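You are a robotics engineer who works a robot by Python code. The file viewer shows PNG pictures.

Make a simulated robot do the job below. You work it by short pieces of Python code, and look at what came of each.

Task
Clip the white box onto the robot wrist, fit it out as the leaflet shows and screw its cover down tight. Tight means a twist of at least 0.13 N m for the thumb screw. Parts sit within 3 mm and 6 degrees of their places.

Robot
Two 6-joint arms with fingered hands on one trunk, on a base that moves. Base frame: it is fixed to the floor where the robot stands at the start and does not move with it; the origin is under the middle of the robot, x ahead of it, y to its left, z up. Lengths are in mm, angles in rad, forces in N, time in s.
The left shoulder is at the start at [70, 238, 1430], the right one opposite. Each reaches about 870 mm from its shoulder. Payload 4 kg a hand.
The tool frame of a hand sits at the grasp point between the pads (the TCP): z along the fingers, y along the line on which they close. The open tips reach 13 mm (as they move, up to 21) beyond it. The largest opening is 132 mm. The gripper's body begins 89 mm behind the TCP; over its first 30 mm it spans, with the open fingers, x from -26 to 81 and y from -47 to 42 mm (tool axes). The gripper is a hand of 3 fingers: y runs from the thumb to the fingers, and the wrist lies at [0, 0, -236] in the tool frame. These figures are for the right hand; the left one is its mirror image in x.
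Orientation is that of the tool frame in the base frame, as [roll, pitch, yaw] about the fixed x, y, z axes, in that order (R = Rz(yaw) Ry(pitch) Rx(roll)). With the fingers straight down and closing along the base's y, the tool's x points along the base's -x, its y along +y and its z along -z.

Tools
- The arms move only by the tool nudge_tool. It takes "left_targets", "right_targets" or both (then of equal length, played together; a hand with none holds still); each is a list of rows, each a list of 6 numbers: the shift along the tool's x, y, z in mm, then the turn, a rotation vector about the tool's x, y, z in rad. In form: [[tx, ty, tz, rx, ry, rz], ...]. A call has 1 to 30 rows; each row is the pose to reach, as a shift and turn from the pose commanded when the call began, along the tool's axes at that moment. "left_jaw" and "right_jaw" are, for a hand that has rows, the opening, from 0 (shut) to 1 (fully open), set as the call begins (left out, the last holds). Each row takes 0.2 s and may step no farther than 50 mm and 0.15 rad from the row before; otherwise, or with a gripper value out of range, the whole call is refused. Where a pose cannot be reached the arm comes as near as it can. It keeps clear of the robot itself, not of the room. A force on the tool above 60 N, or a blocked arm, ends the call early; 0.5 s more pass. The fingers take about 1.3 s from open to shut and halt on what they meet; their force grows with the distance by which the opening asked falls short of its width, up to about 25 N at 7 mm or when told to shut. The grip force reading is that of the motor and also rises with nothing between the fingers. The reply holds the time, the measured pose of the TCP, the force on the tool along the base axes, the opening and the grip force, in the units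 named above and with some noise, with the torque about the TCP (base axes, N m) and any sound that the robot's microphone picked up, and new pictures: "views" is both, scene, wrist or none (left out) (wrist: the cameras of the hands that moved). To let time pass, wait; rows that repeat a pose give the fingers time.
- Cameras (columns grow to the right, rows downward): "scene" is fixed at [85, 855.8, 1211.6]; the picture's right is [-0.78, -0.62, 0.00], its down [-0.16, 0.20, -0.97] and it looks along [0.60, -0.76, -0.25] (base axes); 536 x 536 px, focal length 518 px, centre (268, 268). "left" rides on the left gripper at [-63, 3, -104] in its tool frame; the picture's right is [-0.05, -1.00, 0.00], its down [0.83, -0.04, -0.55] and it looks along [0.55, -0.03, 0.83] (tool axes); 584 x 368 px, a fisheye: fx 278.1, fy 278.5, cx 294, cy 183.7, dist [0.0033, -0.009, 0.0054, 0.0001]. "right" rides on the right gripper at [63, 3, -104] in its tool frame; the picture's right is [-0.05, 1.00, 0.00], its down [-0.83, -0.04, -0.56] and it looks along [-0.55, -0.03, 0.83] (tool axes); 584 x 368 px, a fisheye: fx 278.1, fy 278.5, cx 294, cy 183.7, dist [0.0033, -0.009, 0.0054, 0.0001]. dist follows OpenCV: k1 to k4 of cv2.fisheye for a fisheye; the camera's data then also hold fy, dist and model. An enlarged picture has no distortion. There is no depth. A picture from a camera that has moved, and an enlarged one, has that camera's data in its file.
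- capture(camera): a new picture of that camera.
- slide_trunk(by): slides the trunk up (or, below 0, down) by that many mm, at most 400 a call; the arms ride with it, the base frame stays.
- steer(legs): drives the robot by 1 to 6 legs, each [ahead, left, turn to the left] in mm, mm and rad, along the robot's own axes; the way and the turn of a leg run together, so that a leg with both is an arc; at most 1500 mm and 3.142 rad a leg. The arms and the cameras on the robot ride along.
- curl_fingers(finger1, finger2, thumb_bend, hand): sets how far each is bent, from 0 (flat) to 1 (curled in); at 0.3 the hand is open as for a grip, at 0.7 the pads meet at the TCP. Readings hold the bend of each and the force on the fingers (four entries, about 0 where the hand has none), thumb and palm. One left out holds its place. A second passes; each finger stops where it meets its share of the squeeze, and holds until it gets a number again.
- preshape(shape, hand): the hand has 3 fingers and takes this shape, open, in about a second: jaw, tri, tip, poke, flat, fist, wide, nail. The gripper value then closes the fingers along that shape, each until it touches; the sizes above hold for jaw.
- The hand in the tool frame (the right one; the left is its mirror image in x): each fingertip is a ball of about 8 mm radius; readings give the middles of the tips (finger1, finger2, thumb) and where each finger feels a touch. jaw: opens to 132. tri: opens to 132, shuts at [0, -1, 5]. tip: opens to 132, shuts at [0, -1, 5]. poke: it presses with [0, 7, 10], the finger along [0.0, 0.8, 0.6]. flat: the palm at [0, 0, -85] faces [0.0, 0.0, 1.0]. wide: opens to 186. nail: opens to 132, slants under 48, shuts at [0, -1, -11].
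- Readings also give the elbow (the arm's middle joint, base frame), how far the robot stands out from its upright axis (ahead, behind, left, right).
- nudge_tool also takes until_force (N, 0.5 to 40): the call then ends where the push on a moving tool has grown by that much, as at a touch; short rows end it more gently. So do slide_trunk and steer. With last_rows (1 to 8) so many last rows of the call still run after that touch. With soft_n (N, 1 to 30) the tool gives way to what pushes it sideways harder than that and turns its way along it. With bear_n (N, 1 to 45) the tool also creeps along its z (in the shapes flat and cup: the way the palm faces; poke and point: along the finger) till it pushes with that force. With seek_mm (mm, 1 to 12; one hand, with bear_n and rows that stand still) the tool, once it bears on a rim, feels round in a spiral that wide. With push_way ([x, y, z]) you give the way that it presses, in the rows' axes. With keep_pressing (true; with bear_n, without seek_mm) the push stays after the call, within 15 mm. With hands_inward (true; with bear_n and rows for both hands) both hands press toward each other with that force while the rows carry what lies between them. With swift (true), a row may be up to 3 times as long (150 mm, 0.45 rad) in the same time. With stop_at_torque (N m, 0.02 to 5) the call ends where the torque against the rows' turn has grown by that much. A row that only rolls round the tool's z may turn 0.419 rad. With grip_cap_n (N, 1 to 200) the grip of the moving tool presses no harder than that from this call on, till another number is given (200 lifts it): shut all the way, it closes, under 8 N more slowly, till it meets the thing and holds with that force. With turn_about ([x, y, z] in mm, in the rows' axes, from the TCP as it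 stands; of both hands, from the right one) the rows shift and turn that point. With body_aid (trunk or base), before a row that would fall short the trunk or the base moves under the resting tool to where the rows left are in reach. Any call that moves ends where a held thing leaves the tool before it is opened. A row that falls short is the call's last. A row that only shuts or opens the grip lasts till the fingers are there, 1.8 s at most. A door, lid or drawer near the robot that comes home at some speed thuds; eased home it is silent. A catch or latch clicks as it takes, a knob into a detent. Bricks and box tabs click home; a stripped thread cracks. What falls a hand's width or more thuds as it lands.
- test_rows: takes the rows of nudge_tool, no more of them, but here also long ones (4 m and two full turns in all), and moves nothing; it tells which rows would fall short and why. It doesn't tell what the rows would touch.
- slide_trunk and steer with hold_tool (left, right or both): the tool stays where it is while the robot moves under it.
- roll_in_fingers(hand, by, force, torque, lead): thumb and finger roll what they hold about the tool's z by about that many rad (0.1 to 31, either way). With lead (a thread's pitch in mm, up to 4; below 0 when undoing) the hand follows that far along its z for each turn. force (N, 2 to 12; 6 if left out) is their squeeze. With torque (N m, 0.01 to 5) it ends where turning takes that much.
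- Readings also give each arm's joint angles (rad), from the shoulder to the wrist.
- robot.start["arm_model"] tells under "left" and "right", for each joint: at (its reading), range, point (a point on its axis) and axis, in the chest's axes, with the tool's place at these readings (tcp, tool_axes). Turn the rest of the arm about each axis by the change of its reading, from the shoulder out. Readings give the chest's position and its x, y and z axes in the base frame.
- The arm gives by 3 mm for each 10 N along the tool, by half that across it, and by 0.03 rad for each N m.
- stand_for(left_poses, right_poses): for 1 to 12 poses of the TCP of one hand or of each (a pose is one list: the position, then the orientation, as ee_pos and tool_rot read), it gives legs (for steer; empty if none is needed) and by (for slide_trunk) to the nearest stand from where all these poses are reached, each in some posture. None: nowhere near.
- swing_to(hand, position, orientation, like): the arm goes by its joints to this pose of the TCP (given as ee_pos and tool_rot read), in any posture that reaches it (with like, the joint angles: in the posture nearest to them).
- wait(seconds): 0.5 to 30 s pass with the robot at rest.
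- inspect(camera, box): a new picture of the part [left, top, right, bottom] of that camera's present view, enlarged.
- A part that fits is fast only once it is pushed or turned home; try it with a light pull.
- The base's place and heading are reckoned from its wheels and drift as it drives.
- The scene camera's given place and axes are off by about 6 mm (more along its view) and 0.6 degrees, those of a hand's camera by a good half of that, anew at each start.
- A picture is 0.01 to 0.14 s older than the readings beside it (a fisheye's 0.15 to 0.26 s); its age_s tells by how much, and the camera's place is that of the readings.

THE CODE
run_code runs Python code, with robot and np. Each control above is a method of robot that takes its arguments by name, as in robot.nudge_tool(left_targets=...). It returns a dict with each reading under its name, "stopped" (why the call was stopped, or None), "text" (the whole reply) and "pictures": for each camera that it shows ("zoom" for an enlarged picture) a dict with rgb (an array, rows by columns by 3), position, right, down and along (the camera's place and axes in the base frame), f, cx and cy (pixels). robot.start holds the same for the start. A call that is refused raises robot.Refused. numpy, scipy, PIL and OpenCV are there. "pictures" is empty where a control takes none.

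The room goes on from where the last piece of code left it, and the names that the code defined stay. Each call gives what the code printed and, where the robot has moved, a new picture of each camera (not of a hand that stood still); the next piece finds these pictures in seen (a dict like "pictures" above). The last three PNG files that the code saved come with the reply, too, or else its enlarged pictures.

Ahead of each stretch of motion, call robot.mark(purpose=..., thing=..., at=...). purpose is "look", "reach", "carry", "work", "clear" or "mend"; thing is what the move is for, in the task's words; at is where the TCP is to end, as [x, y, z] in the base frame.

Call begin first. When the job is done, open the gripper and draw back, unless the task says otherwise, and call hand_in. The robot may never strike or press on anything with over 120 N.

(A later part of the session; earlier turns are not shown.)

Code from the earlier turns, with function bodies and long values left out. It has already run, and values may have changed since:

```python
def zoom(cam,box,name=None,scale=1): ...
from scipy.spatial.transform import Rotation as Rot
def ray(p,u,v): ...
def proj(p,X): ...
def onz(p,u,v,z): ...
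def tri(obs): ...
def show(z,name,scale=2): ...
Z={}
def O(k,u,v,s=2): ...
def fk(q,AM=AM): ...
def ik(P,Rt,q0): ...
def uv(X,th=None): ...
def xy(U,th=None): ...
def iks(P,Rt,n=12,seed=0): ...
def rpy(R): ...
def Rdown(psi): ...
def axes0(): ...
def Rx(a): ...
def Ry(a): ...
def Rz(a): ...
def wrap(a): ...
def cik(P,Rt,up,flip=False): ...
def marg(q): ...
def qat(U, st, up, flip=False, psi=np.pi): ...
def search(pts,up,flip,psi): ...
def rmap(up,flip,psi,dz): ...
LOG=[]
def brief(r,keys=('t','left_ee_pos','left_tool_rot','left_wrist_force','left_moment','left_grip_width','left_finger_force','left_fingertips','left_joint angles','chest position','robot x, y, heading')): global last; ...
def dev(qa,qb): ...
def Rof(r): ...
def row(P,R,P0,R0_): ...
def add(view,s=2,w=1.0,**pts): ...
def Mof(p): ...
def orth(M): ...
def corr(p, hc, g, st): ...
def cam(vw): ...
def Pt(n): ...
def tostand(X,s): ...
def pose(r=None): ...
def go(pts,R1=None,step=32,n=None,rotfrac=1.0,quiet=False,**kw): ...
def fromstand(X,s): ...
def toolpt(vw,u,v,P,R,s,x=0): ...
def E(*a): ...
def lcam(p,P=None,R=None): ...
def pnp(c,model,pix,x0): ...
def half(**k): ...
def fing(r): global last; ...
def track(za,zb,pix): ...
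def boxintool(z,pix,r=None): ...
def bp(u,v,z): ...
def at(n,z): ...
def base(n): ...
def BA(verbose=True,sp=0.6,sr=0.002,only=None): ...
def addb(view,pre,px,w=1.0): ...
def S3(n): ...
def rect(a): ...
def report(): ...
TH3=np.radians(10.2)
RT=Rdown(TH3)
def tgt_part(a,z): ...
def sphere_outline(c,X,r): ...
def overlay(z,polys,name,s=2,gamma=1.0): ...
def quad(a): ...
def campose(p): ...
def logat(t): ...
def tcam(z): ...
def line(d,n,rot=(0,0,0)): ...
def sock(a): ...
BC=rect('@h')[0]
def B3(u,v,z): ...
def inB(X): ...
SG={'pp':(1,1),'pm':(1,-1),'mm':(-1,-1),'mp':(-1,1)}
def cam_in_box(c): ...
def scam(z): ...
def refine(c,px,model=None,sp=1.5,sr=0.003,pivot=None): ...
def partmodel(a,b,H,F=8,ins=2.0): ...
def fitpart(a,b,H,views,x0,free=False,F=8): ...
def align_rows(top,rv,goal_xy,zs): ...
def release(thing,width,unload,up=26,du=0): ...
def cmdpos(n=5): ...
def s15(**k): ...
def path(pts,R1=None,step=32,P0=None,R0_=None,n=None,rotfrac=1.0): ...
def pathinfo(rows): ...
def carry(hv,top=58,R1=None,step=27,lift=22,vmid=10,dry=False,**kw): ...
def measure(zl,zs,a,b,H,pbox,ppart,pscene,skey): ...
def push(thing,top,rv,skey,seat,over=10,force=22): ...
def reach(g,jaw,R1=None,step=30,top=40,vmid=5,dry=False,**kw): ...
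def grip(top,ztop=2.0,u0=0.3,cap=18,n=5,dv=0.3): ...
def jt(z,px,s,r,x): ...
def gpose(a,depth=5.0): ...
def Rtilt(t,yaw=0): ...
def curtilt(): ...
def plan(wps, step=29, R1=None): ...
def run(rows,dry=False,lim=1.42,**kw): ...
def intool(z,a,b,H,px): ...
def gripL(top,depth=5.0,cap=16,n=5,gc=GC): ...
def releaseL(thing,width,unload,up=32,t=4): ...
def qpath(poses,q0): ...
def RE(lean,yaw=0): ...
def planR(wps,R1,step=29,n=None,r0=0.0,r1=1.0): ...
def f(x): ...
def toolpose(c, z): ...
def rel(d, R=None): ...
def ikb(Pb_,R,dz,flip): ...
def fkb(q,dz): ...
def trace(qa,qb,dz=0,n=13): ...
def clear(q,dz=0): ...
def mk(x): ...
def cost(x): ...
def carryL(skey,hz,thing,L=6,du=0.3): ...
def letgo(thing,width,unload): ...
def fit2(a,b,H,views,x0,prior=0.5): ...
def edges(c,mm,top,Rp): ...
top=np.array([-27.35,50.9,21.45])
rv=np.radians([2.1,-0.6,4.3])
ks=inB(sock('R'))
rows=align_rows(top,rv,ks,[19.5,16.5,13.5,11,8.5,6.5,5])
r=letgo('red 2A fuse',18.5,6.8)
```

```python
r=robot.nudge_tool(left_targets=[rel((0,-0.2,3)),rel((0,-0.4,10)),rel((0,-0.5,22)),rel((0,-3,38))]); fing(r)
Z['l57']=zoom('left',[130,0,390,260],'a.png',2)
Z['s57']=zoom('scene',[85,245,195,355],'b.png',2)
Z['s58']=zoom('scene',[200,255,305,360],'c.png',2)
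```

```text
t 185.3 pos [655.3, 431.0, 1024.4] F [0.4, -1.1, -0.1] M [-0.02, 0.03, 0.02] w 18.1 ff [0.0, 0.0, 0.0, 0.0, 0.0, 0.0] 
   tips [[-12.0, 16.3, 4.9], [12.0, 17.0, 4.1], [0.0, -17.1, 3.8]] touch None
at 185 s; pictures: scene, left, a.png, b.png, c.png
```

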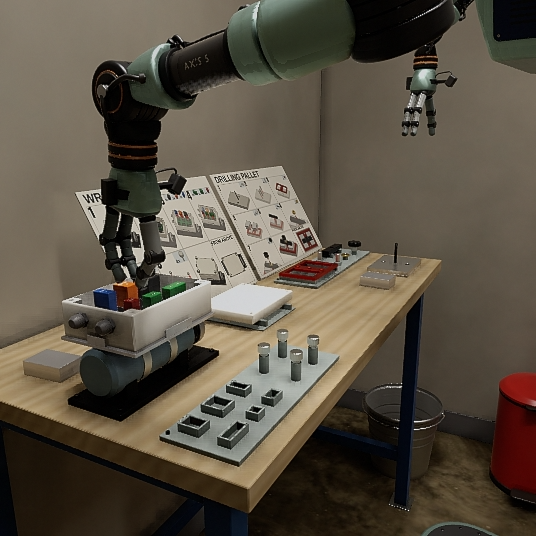

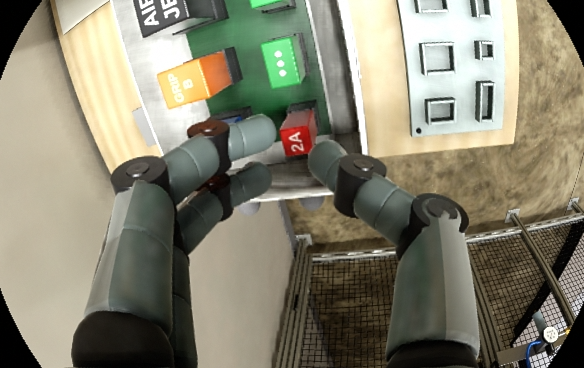

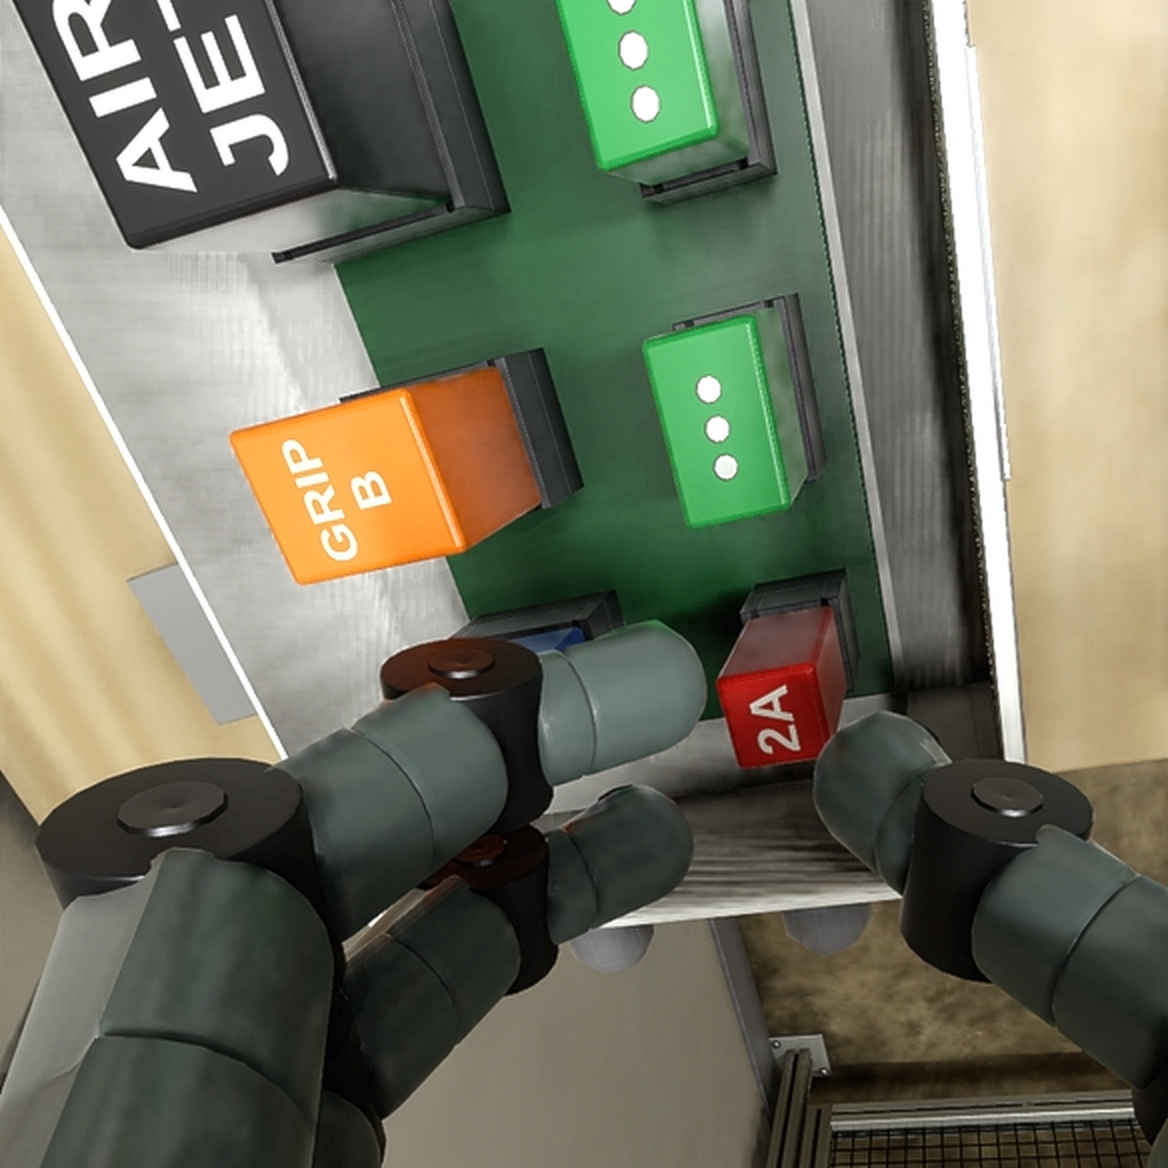

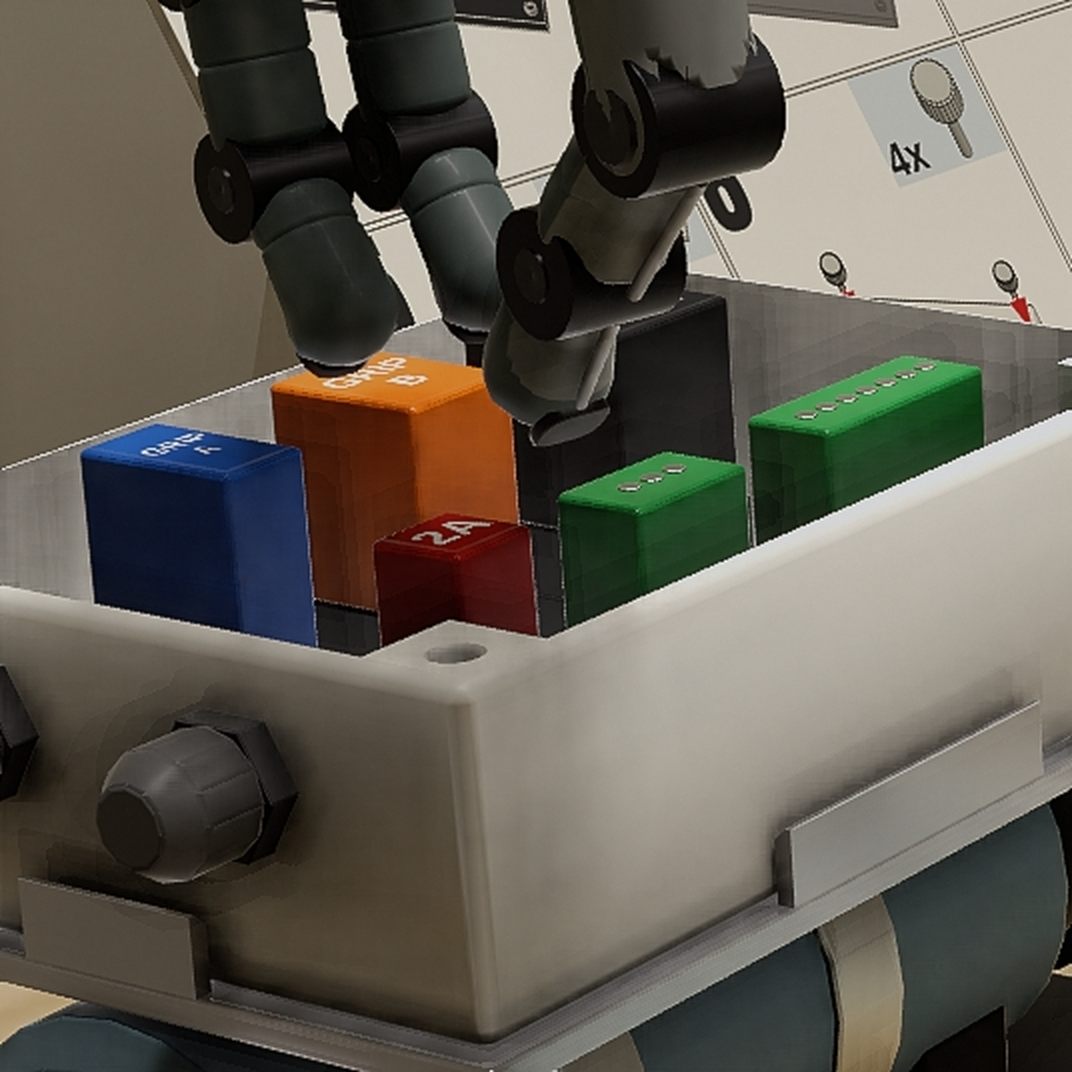

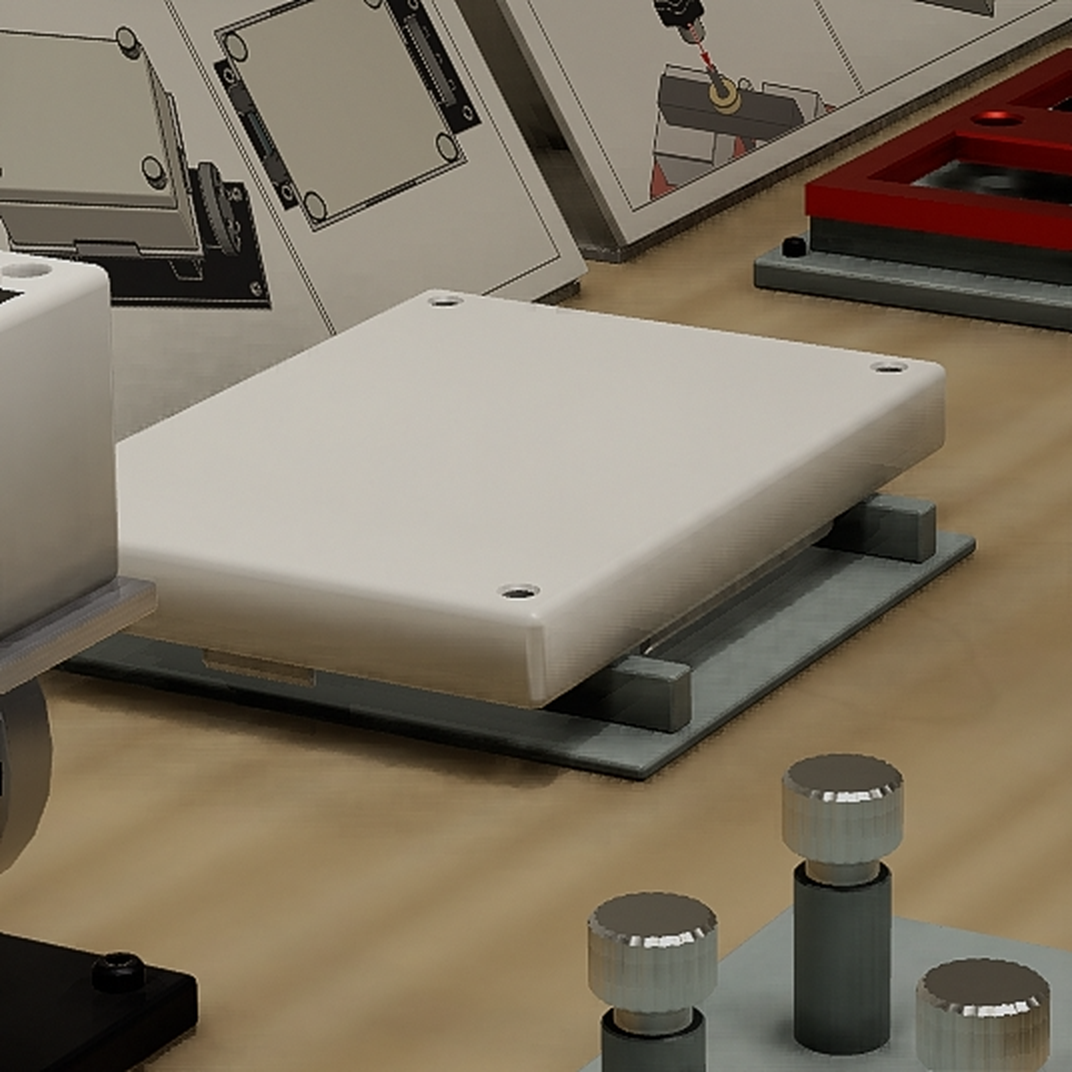

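```python
zl,zs=Z['l57'],Z['s57']
c1=refine(cam_in_box(lcam(zl)),half(K_pp=(272,257),K_mp=(468,206),G7_pp=(640,192),G7_mp=(762,166),R_pm=(740,615),R_mm=(836,600),O_mm=(513,357),O_pm=(340,398),G3_mm=(783,296),G3_pm=(673,326)),sp=2); c2=scam(zs); c2['position']=c2['position']+np.array([-.2,.23,.16])
D_={'R':(16,16,29.5,half(tpm=(718,678),tmm=(813,661),tpp=(741,768),bpm=(748,622),bmm=(830,606)),half(tpp=(373,540),tmp=(456,555),tmm=(529,526),tpm=(447,513))),
'G3':(16,25,25.5,half(tpm=(642,340),tmm=(751,314),tmp=(789,511),tpp=(691,529)),half(tpp=(558,496),tmp=(637,510),tmm=(744,464),tpm=(669,451))),
'G7':(16,40,25.5,half(tpp=(604,172),tmp=(719,137),bmp=(749,157)),half(tpp=(749,420),tmp=(825,431),tmm=(982,366),tpm=(905,355)))}
for k_,(a_,b_,H_,pl,ps) in D_.items():
    print(k_,inB(sock(k_))); fit2(a_,b_,H_,[(c1,pl,1),(c2,ps,1)],inB(sock(k_))+[0,0,H_],prior=0.1)
for k_,ps in (('B',[(80,450),(224,477),(302,447),(154,423)]),):
    print(k_,inB(sock(k_)),np.mean([onz(c2,p[0]/2,p[1]/2,7.3) for p in ps],0))
print('O',inB(sock('O')),np.mean([onz(c1,p[0]/2,p[1]/2,7.3) for p in [(229,432),(408,387),(468,552),(297,586)]],0))
print('cover',inB(rect('cv')[0]),rect('cv')[1:],TH3)
c3=scam(Z['s58']); hs=[onz(c3,p[0]/2,p[1]/2,875.4-BC[2]) for p in [(445,300),(889,367),(519,591)]]; print(np.round(hs,1))
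```

```text
cam shift [ 0.19  1.32 -0.96] [ 0.55 -0.45  1.67] rms 1.82
R [-27.95  50.26 -26.26]
  top [-27.48  49.85   3.92] deg [0.97 0.96 0.54] foot [-28.15  50.52 -35.96] rms 0.97
G3 [-27.9    8.28 -26.42]
  top [-27.95   8.08   0.17] deg [-0.44  1.25 -0.41] foot [-28.73   7.8  -35.72] rms 0.86
G7 [-27.92 -42.8  -26.42]
  top [-28.16 -42.55   0.26] deg [-0.3  -0.39 -0.2 ] foot [-27.92 -42.74 -35.64] rms 0.81
B [ 24.95  46.13 -26.14] [27.47 44.53  7.3 ]
O [ 24.99   5.14 -26.13] [24.7   5.34  7.3 ]
cover [  15.14 -336.83 -110.85] (np.float64(0.17624601570686257), np.float64(110.25588691659803), np.float64(160.20626506095215)) 0.1780235837034216
[[  70.9 -418.1 -110.8]
 [ -39.8 -417.3 -110.8]
 [ -39.5 -257.3 -110.8]]
at 185 s; pictures: none, as the robot has not moved
```

```python
for L_ in LOG:
    if L_.get('left_grip_width',0)>100 and L_['t']<70:
        print(L_['t'],L_.get('left_shape'),L_['left_ee_pos'],'w',L_['left_grip_width'],'ff',L_['left_finger forces'][:5],'F',L_['left_wrist_force'],'\n    ',L_['left_fingertips'],L_.get('left_touch'),L_['left_bend'])
Z['s59']=zoom('scene',[215,290,290,335],'a.png',2)
```

```text
1.3 jaw [421.7, 458.1, 1236.7] w 132.1 ff [0.0, 0.0, 0.0, 0.0, 0.0] F [-0.1, -0.4, 0.1] 
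     [[-12.4, 73.7, 5.6], [12.0, 73.1, 5.4], [0.3, -75.0, 3.0]] None [0.3, 0.3, 0.3]
7.3 jaw [390.4, 239.6, 1012.9] w 132.1 ff [0.0, 0.1, 0.1, 0.1, 0.0] F [-0.1, 0.2, 0.0] 
     [[-12.4, 73.7, 5.6], [12.0, 73.1, 5.4], [0.3, -75.0, 3.0]] None [0.3, 0.3, 0.3]
10.6 jaw [616.5, -159.8, 1012.8] w 132.1 ff [0.1, 0.0, 0.0, 0.0, 0.1] F [0.4, -0.7, 0.4] 
     [[-12.4, 73.7, 5.6], [12.0, 73.1, 5.4], [0.3, -75.0, 3.0]] None [0.3, 0.3, 0.3]
11.5 wide [616.5, -159.7, 1013.9] w 185.6 ff [0.1, 0.0, 0.0, 0.0, 0.1] F [0.8, -0.1, 0.8] 
     [[-12.0, 101.9, -12.0], [12.7, 101.6, -12.0], [0.0, -101.4, -14.8]] None [0.02, 0.02, 0.0]
13.3 wide [621.6, -166.5, 881.7] w 150.5 ff [0.0, 0.0, 0.0, 0.1, 0.1] F [0.1, -0.7, 0.0] 
     [[-12.4, 85.2, -0.5], [12.2, 85.0, -1.5], [-1.3, -86.6, -2.2]] None [0.2, 0.2, 0.15]
14.6 wide [622.9, -165.0, 887.7] w 127.0 ff [0.9, 0.3, 0.1, 0.0, 0.4] F [0.9, 0.1, 0.5] 
     [[-11.6, 71.1, 5.1], [12.3, 70.6, 5.1], [-0.4, -77.2, 2.8]] [[-10.7, 62.5, -1.0], [11.9, 63.1, -3.5], [-0.1, -66.9, -4.1]] [0.32, 0.32, 0.31]
15.2 wide [622.1, -166.7, 888.4] w 127.7 ff [12.7, 13.1, 0.0, 0.0, 25.9] F [0.5, -0.3, 2.3] 
     [[-12.0, 69.0, 5.8], [11.8, 69.0, 5.7], [0.2, -74.1, 3.6]] [[-10.4, 62.7, 1.3], [12.1, 61.9, 0.5], [-0.1, -66.7, -2.9]] [0.33, 0.33, 0.31]
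22.8 wide [659.2, -135.9, 876.9] w 151.5 ff [0.1, 0.0, 0.0, 0.0, 0.0] F [-1.2, 0.9, 0.5] 
     [[-11.4, 83.5, -0.5], [10.8, 83.8, -0.8], [-0.1, -85.2, -2.4]] None [0.21, 0.21, 0.18]
25.6 wide [658.7, -136.1, 879.2] w 130.9 ff [2.4, 2.6, 0.1, 0.0, 6.8] F [-2.2, 2.0, 3.1] 
     [[-12.0, 72.7, 5.5], [11.6, 72.3, 5.3], [0.3, -76.6, 3.0]] [[-11.2, 64.3, -13.4], [11.6, 64.6, -13.5], [-0.2, -65.8, -14.7]] [0.3, 0.31, 0.3]
26.4 wide [658.7, -136.1, 879.2] w 130.9 ff [2.4, 2.5, 0.0, 0.0, 6.9] F [-1.8, 1.0, 1.7] 
     [[-12.0, 72.7, 5.5], [11.6, 72.3, 5.3], [0.3, -76.6, 3.0]] [[-10.3, 63.7, -13.0], [12.3, 64.4, -12.9], [0.9, -65.7, -14.5]] [0.3, 0.31, 0.3]
27.9 wide [660.3, -135.1, 885.3] w 130.3 ff [5.6, 5.6, 0.0, 0.0, 10.9] F [-0.4, -0.6, -3.5] 
     [[-11.6, 72.0, 5.7], [11.5, 71.8, 6.3], [-0.8, -74.4, 4.5]] [[-11.0, 64.2, -10.6], [12.4, 64.3, -9.7], [-0.1, -65.5, -9.4]] [0.31, 0.32, 0.3]
29.9 wide [660.2, -135.0, 885.3] w 129.8 ff [6.2, 6.6, 0.0, 0.0, 12.6] F [0.2, -0.3, -2.2] 
     [[-11.6, 72.0, 5.7], [11.5, 71.8, 6.3], [-0.9, -74.0, 3.5]] [[-10.7, 64.1, -11.0], [11.6, 63.6, -9.3], [0.9, -66.7, -10.5]] [0.31, 0.32, 0.31]
32.9 wide [660.0, -135.1, 967.4] w 129.3 ff [6.5, 7.1, 0.0, 0.0, 13.0] F [-0.3, 0.1, -3.8] 
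     [[-12.3, 71.2, 6.2], [11.6, 70.2, 5.6], [-0.4, -74.4, 4.0]] [[-11.5, 63.8, -10.6], [12.2, 63.5, -8.1], [0.1, -66.3, -9.9]] [0.32, 0.32, 0.31]
35.0 wide [667.2, 129.9, 967.7] w 129.3 ff [6.5, 7.2, 0.0, 0.0, 13.1] F [-0.8, -0.4, -2.7] 
     [[-12.3, 71.2, 6.2], [11.6, 70.2, 5.6], [-0.4, -74.4, 4.0]] [[-10.8, 64.3, -10.4], [11.8, 64.1, -7.9], [0.2, -66.1, -9.9]] [0.32, 0.32, 0.31]
38.5 wide [695.7, 392.5, 986.8] w 129.2 ff [6.3, 7.0, 0.0, 0.1, 12.7] F [-0.1, -1.2, -2.9] 
     [[-12.3, 71.2, 6.2], [11.6, 70.2, 5.6], [-0.4, -74.4, 4.0]] [[-10.3, 64.0, -10.0], [11.6, 63.9, -8.4], [0.0, -65.8, -10.2]] [0.32, 0.32, 0.31]
40.8 wide [695.4, 390.6, 975.1] w 129.3 ff [4.7, 6.5, 0.0, 0.1, 12.6] F [-1.8, 0.2, 0.5] 
     [[-12.3, 71.2, 6.2], [11.6, 70.2, 5.6], [-0.4, -74.4, 4.0]] [[-11.3, 62.7, -11.1], [11.9, 62.4, -6.8], [0.1, -67.0, -11.4]] [0.32, 0.33, 0.31]
44.0 wide [616.5, 401.1, 1027.8] w 154.3 ff [0.1, 0.1, 0.0, 0.0, 0.1] F [-0.5, -0.9, -0.1] 
     [[-11.7, 84.2, -1.6], [12.2, 84.1, -0.7], [0.5, -85.1, -2.3]] None [0.21, 0.21, 0.12]
44.9 tip [617.4, 399.7, 1027.4] w 132.0 ff [0.1, 0.0, 0.0, 0.0, 0.1] F [0.4, 0.1, -0.4] 
     [[-11.8, 74.4, 4.9], [11.9, 74.5, 5.6], [-0.1, -75.6, 4.0]] None [0.3, 0.29, 0.22]
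at 185 s; pictures: a.png
```

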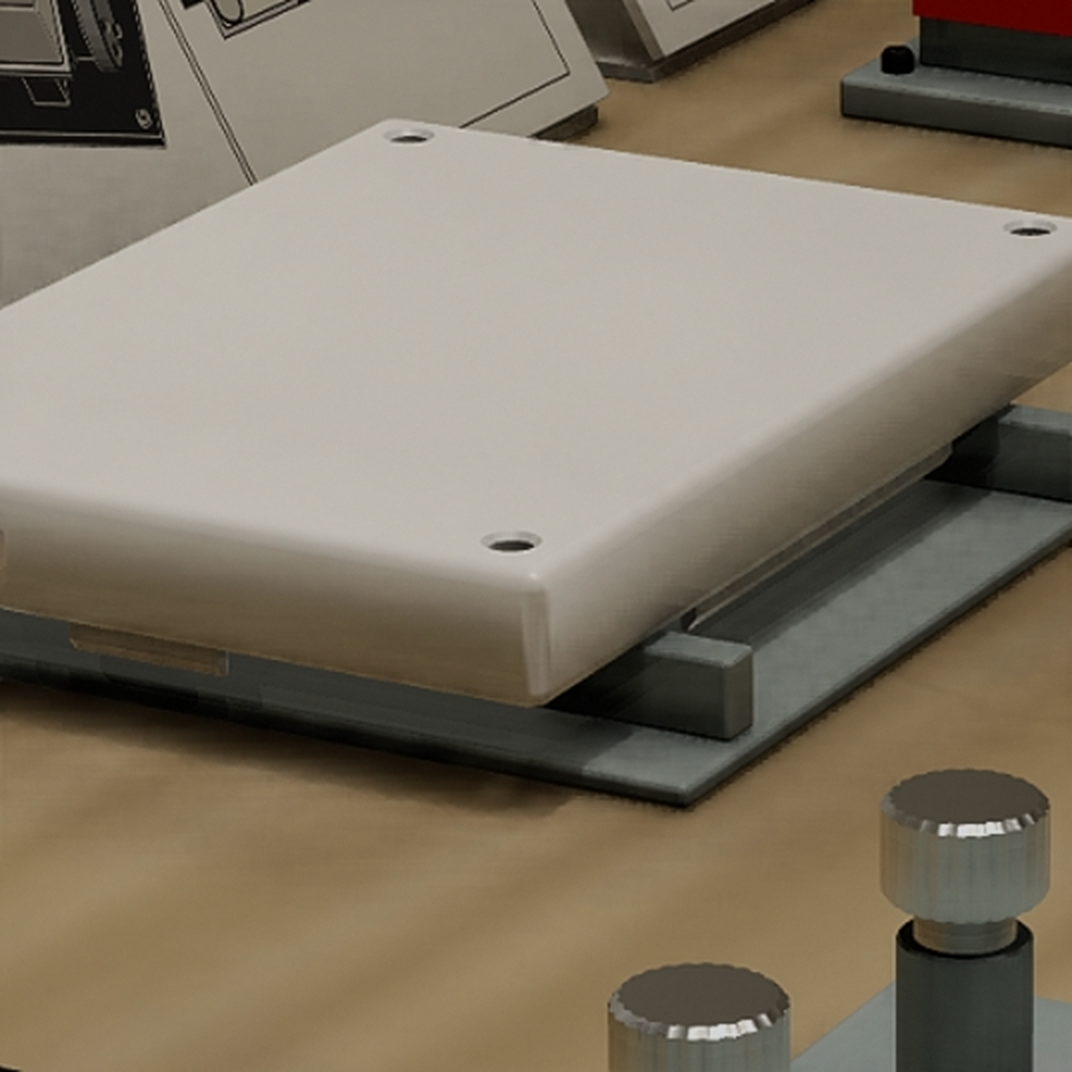

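```python
CV=inB(rect('cv')[0]); gb=CV+[1.2,0,-9.5]
wps=[(-15,-20,52,4),(5,-160,40,0),(gb[0],-290,-10,0),(gb[0],gb[1],gb[2]+45,0),(*gb,0)]
rows=plan(wps,step=36); print(len(rows)); run(rows,dry=True)
print(ikb(gb,RT,0,True))
```

```text
17
[[ -27.  -22.  -17.  -12.   -7.   -3.    2.    6.   10.   13.   16.   16.   16.   16.   16.   16.   16.]
 [  31.   13.  -10.  -36.  -66.  -99. -133. -168. -204. -239. -271. -296. -319. -334. -337. -337. -337.]
 [  41.   47.   51.   52.   50.   47.   44.   39.   30.   18.    2.  -14.  -37.  -62.  -84. -104. -121.]] 
q2 [ 1.02  0.97  0.9   0.81  0.71  0.6   0.48  0.37  0.26  0.15  0.07  0.   -0.05 -0.08 -0.08 -0.08 -0.08]
NOT MOVED every row is in reach
left fingertips at the last pose, as now bent (base frame): [[789.0, 54.0, 862.0], [786.0, 78.0, 862.0], [754.0, 60.0, 863.0]]
[ 0.46 -0.08  0.    0.85 -0.07 -1.31  0.24]
at 185 s; pictures: scene
```

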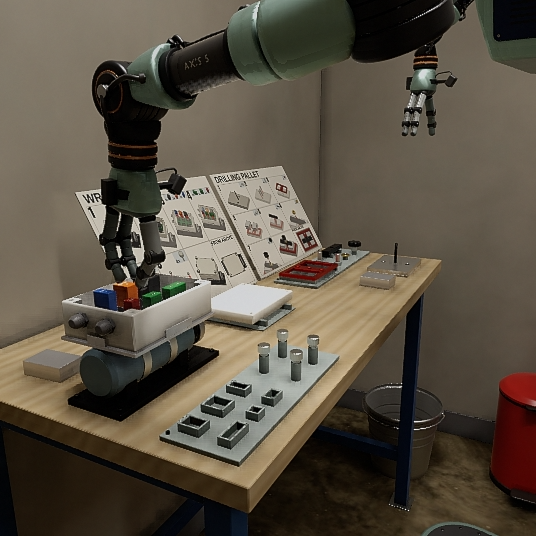

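```python
c3=scam(Z['s58'])
for zz in (-145,-140,-137): print(zz,onz(c3,586/2,272/2,zz).round(0),onz(c3,580/2,294/2,zz).round(0),onz(c3,622/2,247/2,zz).round(0))
print('plate',onz(c3,642/2,768/2,-142).round(0),onz(c3,974/2,537/2,-142).round(0))
sc=scam(robot.capture(camera='scene')['pictures']['scene'])
o,d=ray(sc,208,176)
vv=onz(c3,586/2,272/2,-140)[1]; print('top right corner',o+d*(vv-o[1])/d[1])
```

```text
-145 [ 111. -555. -145.] [ 103. -537. -145.] [ 114. -579. -145.]
-140 [ 102. -540. -140.] [  94. -523. -140.] [ 105. -564. -140.]
-137 [  97. -531. -137.] [  90. -514. -137.] [ 100. -555. -137.]
plate [ -65. -258. -142.] [ -65. -407. -142.]
top right corner [ 241.86 -540.14  119.37]
at 185 s; pictures: none, as the robot has not moved
```

```python
gb=CV+[-0.3,0,-9.5]
robot.mark(purpose='reach',thing='cover',at=[float(a) for a in B3(*gb)])
r=robot.preshape(shape='wide',hand='left'); fing(r)
wps=[(-15,-20,52,4),(5,-160,40,0),(gb[0],-290,-10,0),(gb[0],gb[1],gb[2]+45,0),(*gb,0)]
rows=plan(wps,step=36)
r=run(rows,left_jaw=0.775,grip_cap_n=12)
if r:
    Z['l60']=zoom('left',[110,0,478,368],'a.png',2)
    Z['s60']=zoom('scene',[200,255,305,360],'b.png',2)
```

```text
t 186.2 pos [655.4, 431.2, 1024.1] F [0.1, -0.4, -0.9] M [-0.01, 0.04, -0.01] w 147.8 ff [0.0, 0.0, 0.0, 0.0, 0.0, 0.0] 
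   tips [[-12.4, 99.4, -9.9], [11.2, 99.7, -10.2], [0.0, -96.5, -10.0]] touch None 
[[ -27.  -22.  -17.  -12.   -7.   -2.    2.    6.    9.   12.   14.   15.   15.   15.   15.   15.   15.]
 [  32.   13.   -9.  -36.  -66.  -98. -133. -167. -203. -239. -270. -295. -319. -334. -337. -337. -337.]
 [  43.   48.   52.   52.   51.   48.   44.   39.   31.   18.    3.  -14.  -37.  -61.  -83. -103. -120.]] 
q2 [ 1.03  0.97  0.9   0.81  0.71  0.6   0.48  0.37  0.26  0.15  0.07  0.   -0.05 -0.08 -0.08 -0.08 -0.08]
t 190.9 pos [770.1, 61.2, 863.0] F [0.1, 0.6, 0.2] M [-0.01, 0.02, 0.0] w 142.2 ff [0.0, 0.0, 0.0, 0.0, 0.0, 0.0] 
   tips [[-12.1, 79.8, 2.6], [12.1, 79.6, 2.7], [-0.3, -81.5, 0.9]] touch None 
[-3.139, 0.001, 1.752]
at 191 s; pictures: scene, left, a.png, b.png
```

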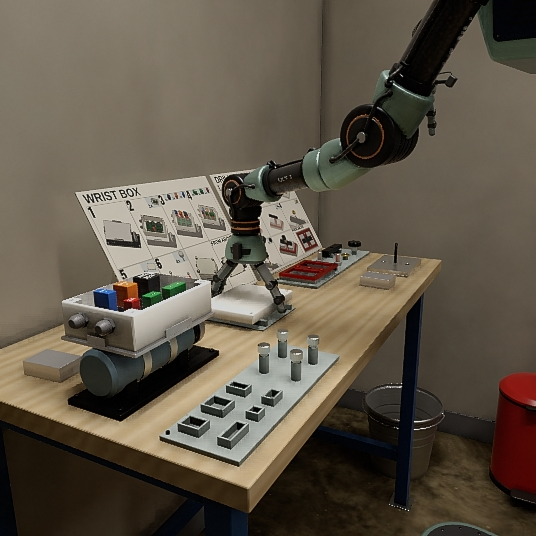

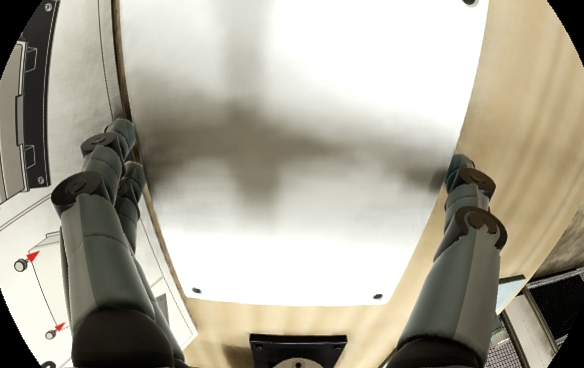

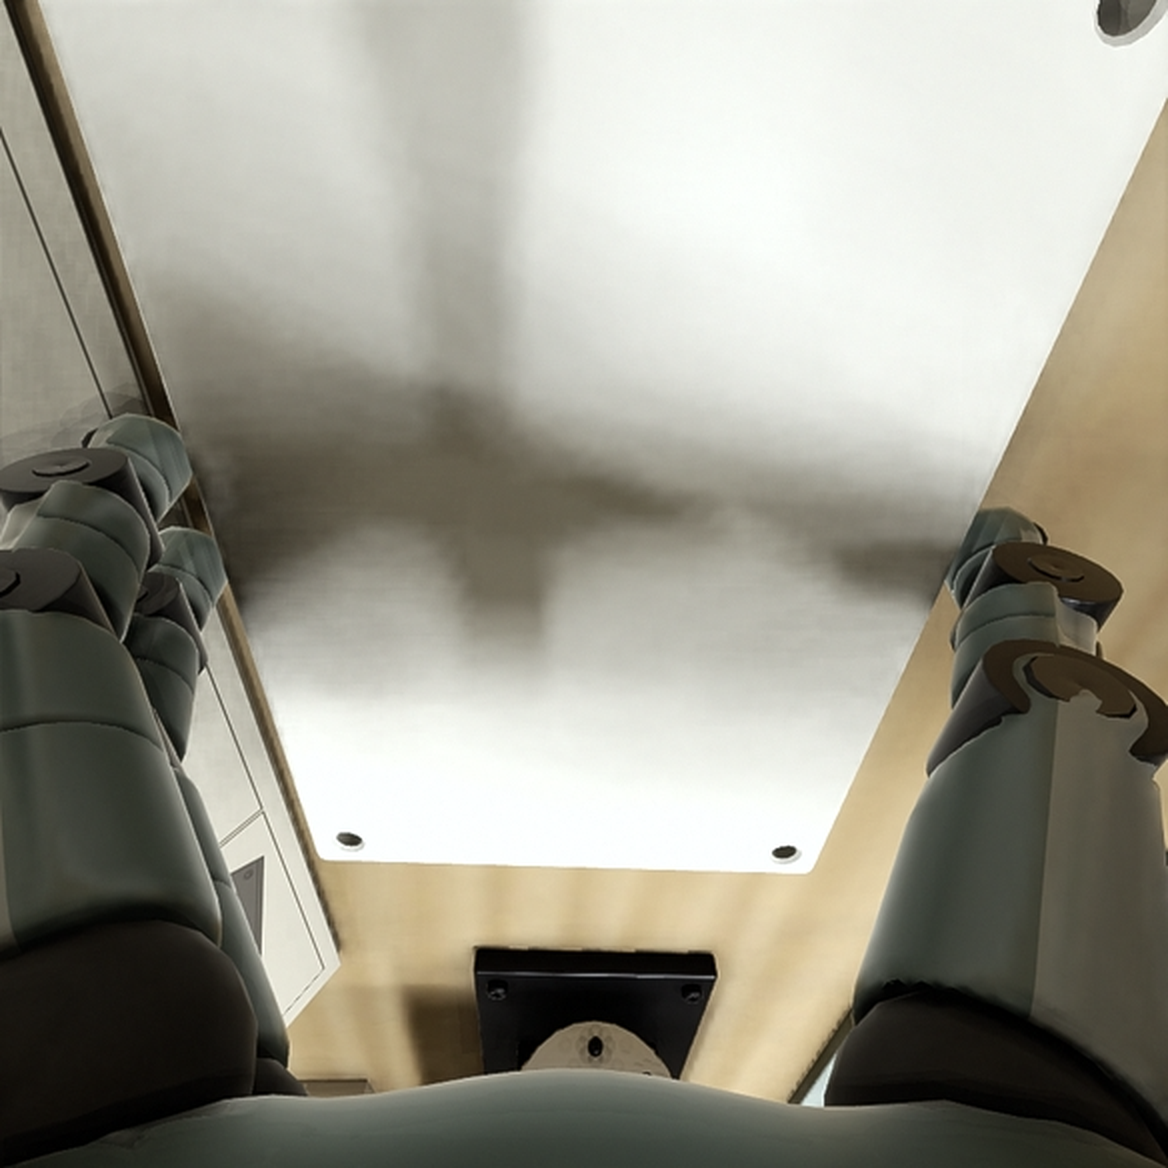

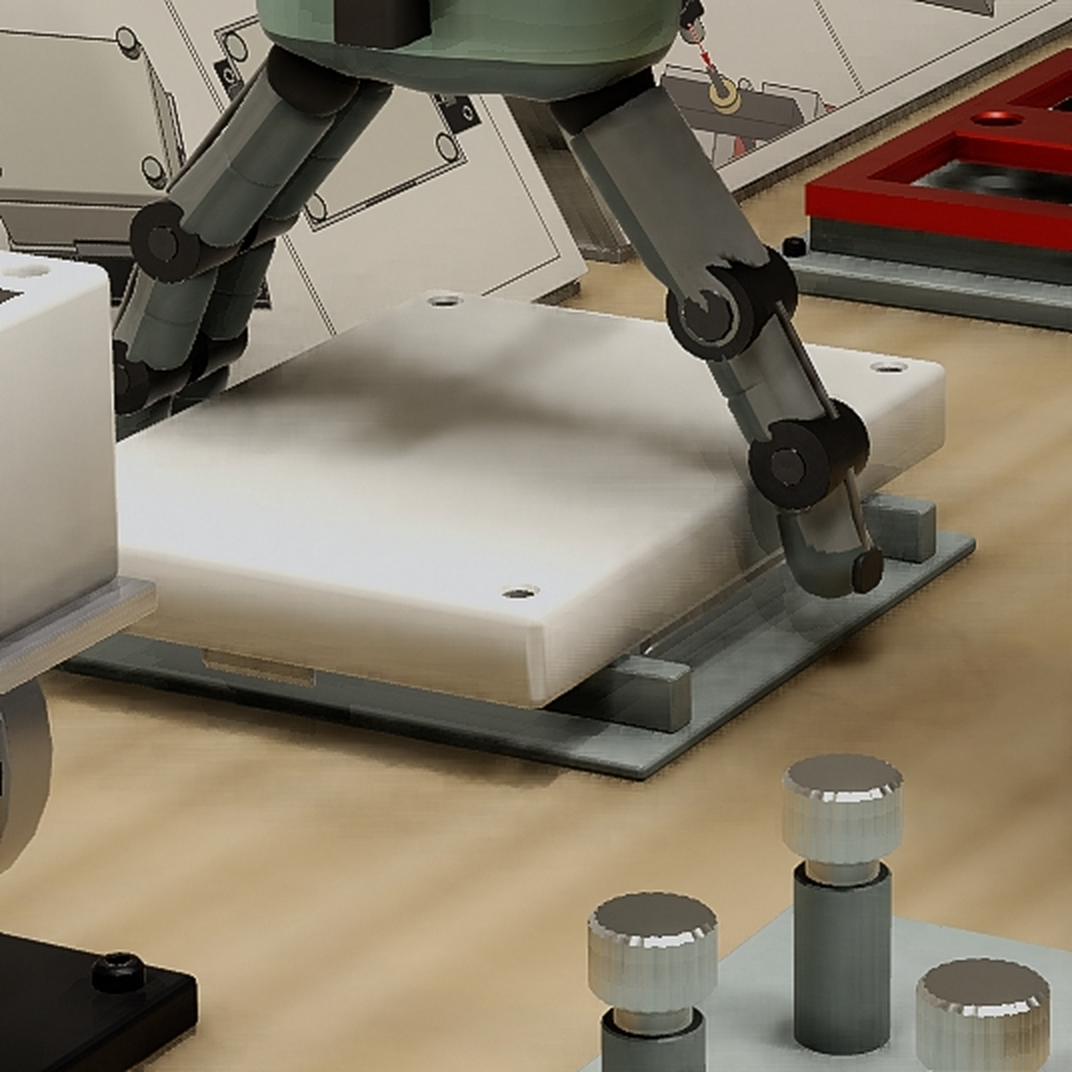

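```python
CM={'h'+s_:np.array([55*i,80*j,0.]) for s_,(i,j) in SG.items()}
ct=tcam(Z['l60']); Rb=Rz(-TH3)@pose()[1]
x0=np.r_[Rb.T@(CV-inB(pose()[0])),Rot.from_matrix(Rb.T).as_rotvec()]; print(x0[:3])
pc,Rc,e=pnp(ct,CM,half(hpp=(349,841),hmp=(785,854),hmm=(1130,8)),x0); print(pc,np.degrees(Rot.from_matrix(Rb@Rc).as_rotvec()),e)
print(inB(pose()[0]),inB(cmdpos()))
```

```text
[  1.32  -1.12 -12.35]
[  1.72  -1.85 -11.17] [ 0.61 -0.07 -0.4 ] 1.539327059586708e-13
[  16.23 -338.16 -123.2 ] [  16.16 -337.41 -121.86]
at 191 s; pictures: scene
```

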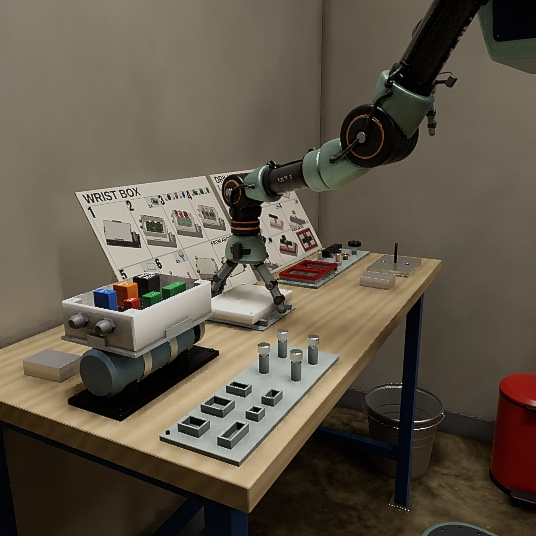

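```python
r=robot.nudge_tool(left_targets=[[1.2,-0.2,-1.0,0,0,0]]*5,left_jaw=0.0,grip_cap_n=11); fing(r)
robot.mark(purpose='carry',thing='cover',at=[float(a) for a in B3(1.3,0,10)])
if r['left_finger forces'][4]>5:
    r=robot.nudge_tool(left_targets=[rel((0,0,3)),rel((0,0,8)),rel((-0.5,0,14))]); fing(r)
Z['l61']=zoom('left',[110,0,478,368],'a.png',1.5)
Z['s61']=zoom('scene',[200,255,305,360],'b.png',2)
```

```text
t 192.4 pos [770.4, 63.7, 863.7] F [0.18, -0.18, 0.62] M [-0.01, 0.12, 0.02] w 129.3 ff [3.1, 2.7, 0.0, 0.0, 7.4, 0.0] 
   tips [[-12.2, 71.0, 5.4], [12.9, 74.0, 6.2], [0.1, -75.1, 3.5]] touch [[-11.1, 63.6, -7.9], [12.2, 63.7, -12.0], [0.1, -66.6, -10.8]] 
t 193.4 pos [768.8, 63.8, 879.9] F [0.0, 0.5, -1.4] M [-0.01, 0.0, -0.02] w 128.9 ff [7.6, 5.3, 0.0, 0.1, 13.1, 0.0] 
   tips [[-11.9, 70.2, 6.6], [11.9, 70.8, 6.0], [0.0, -74.9, 3.7]] touch [[-11.4, 62.9, -5.4], [12.6, 64.8, -11.7], [0.4, -65.7, -10.0]]
at 193 s; pictures: scene, left, a.png, b.png
```

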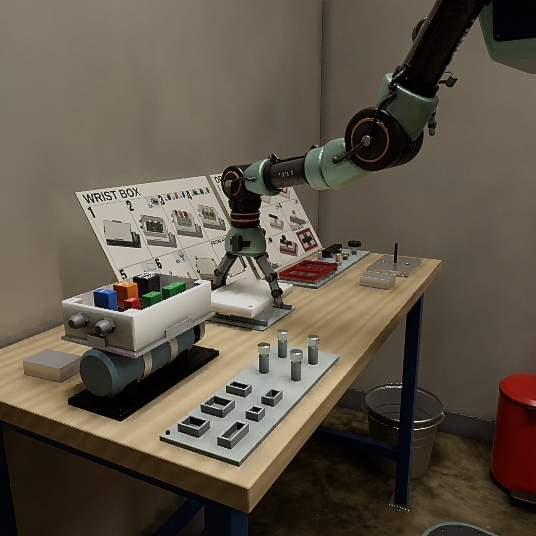

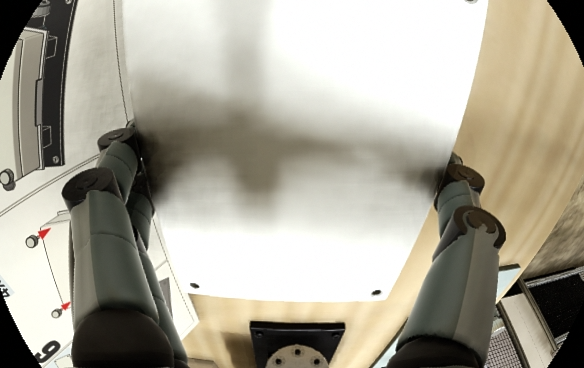

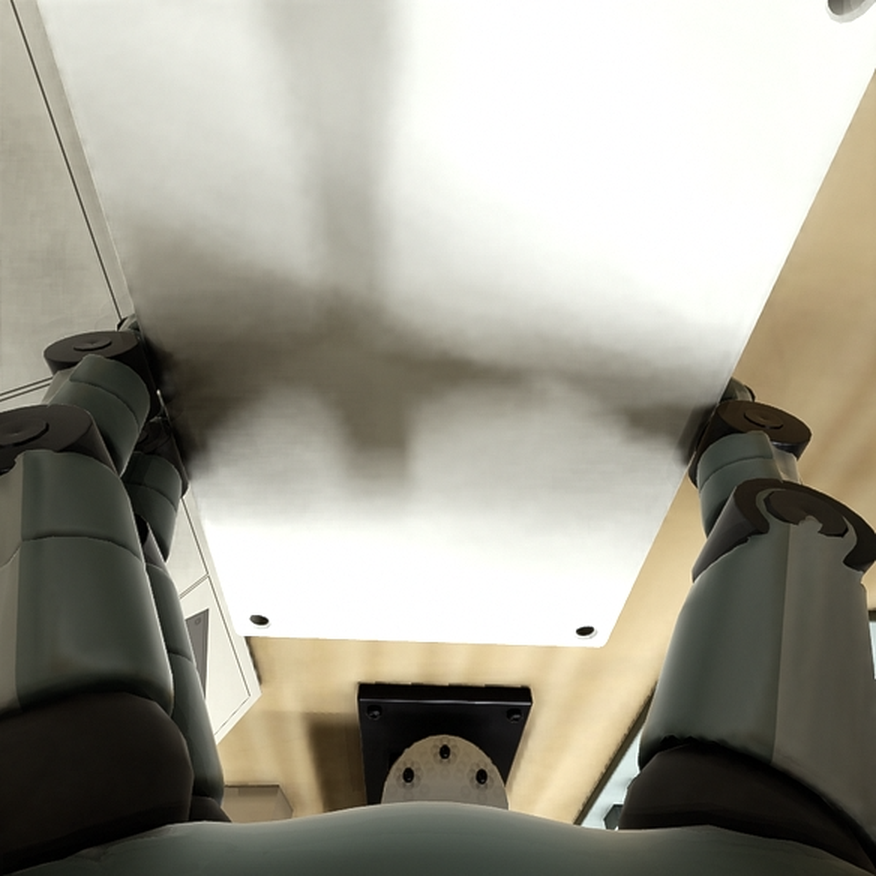

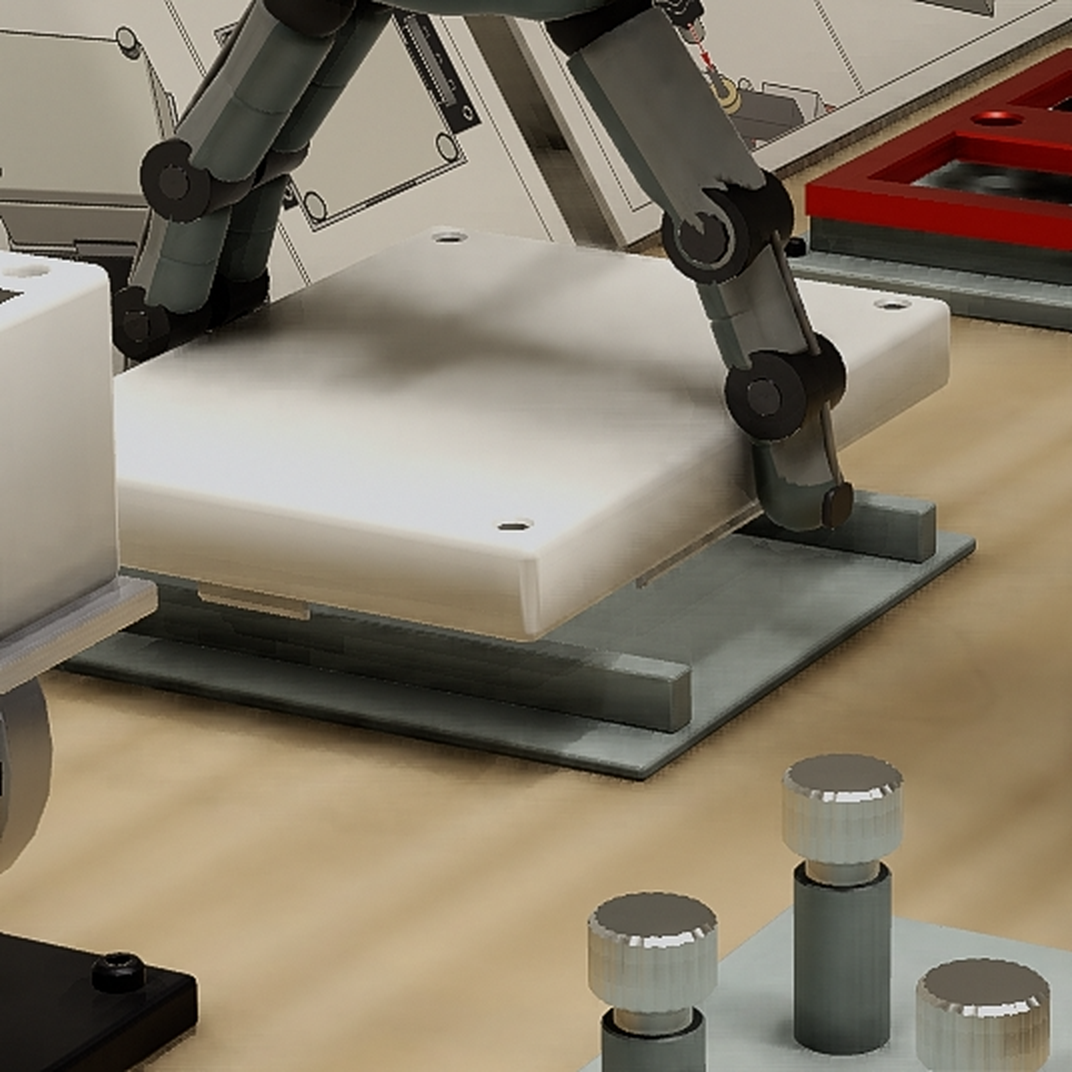

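```python
rows=plan([(12,-325,-60,0),(8,-290,0,0),(4,-215,42,0),(2,-90,46,0),(1.6,-8,36,0),(1.6,0,20,0)],step=33)
r=run(rows)
if r:
    Z['l62']=zoom('left',[110,0,478,368],'a.png',2)
    Z['s62']=zoom('scene',[55,225,220,390],'b.png',2)
```

```text
[[  14.   13.   12.   10.    9.    7.    5.    4.    3.    3.    2.    2.    2.    2.    2.    2.    2.]
 [-334. -330. -323. -313. -298. -278. -251. -220. -189. -157. -125.  -95.  -66.  -39.  -18.   -6.   -0.]
 [ -93.  -75.  -55.  -32.   -8.   11.   30.   42.   44.   45.   46.   46.   45.   43.   39.   35.   20.]] 
q2 [-0.08 -0.07 -0.06 -0.05 -0.01  0.04  0.11  0.2   0.29  0.39  0.48  0.56  0.63  0.69  0.73  0.74  0.73]
t 197.9 pos [696.8, 391.6, 1006.2] F [0.3, 0.5, -2.0] M [-0.02, 0.0, -0.01] w 128.9 ff [8.2, 5.1, 0.0, 0.1, 13.1, 0.0] 
   tips [[-11.9, 69.0, 5.4], [11.9, 70.8, 6.0], [-0.4, -75.1, 3.6]] touch [[-11.0, 62.5, -3.9], [12.0, 62.8, -11.3], [0.2, -66.9, -10.4]] 
[3.141, -0.007, 1.75]
at 198 s; pictures: scene, left, a.png, b.png
```

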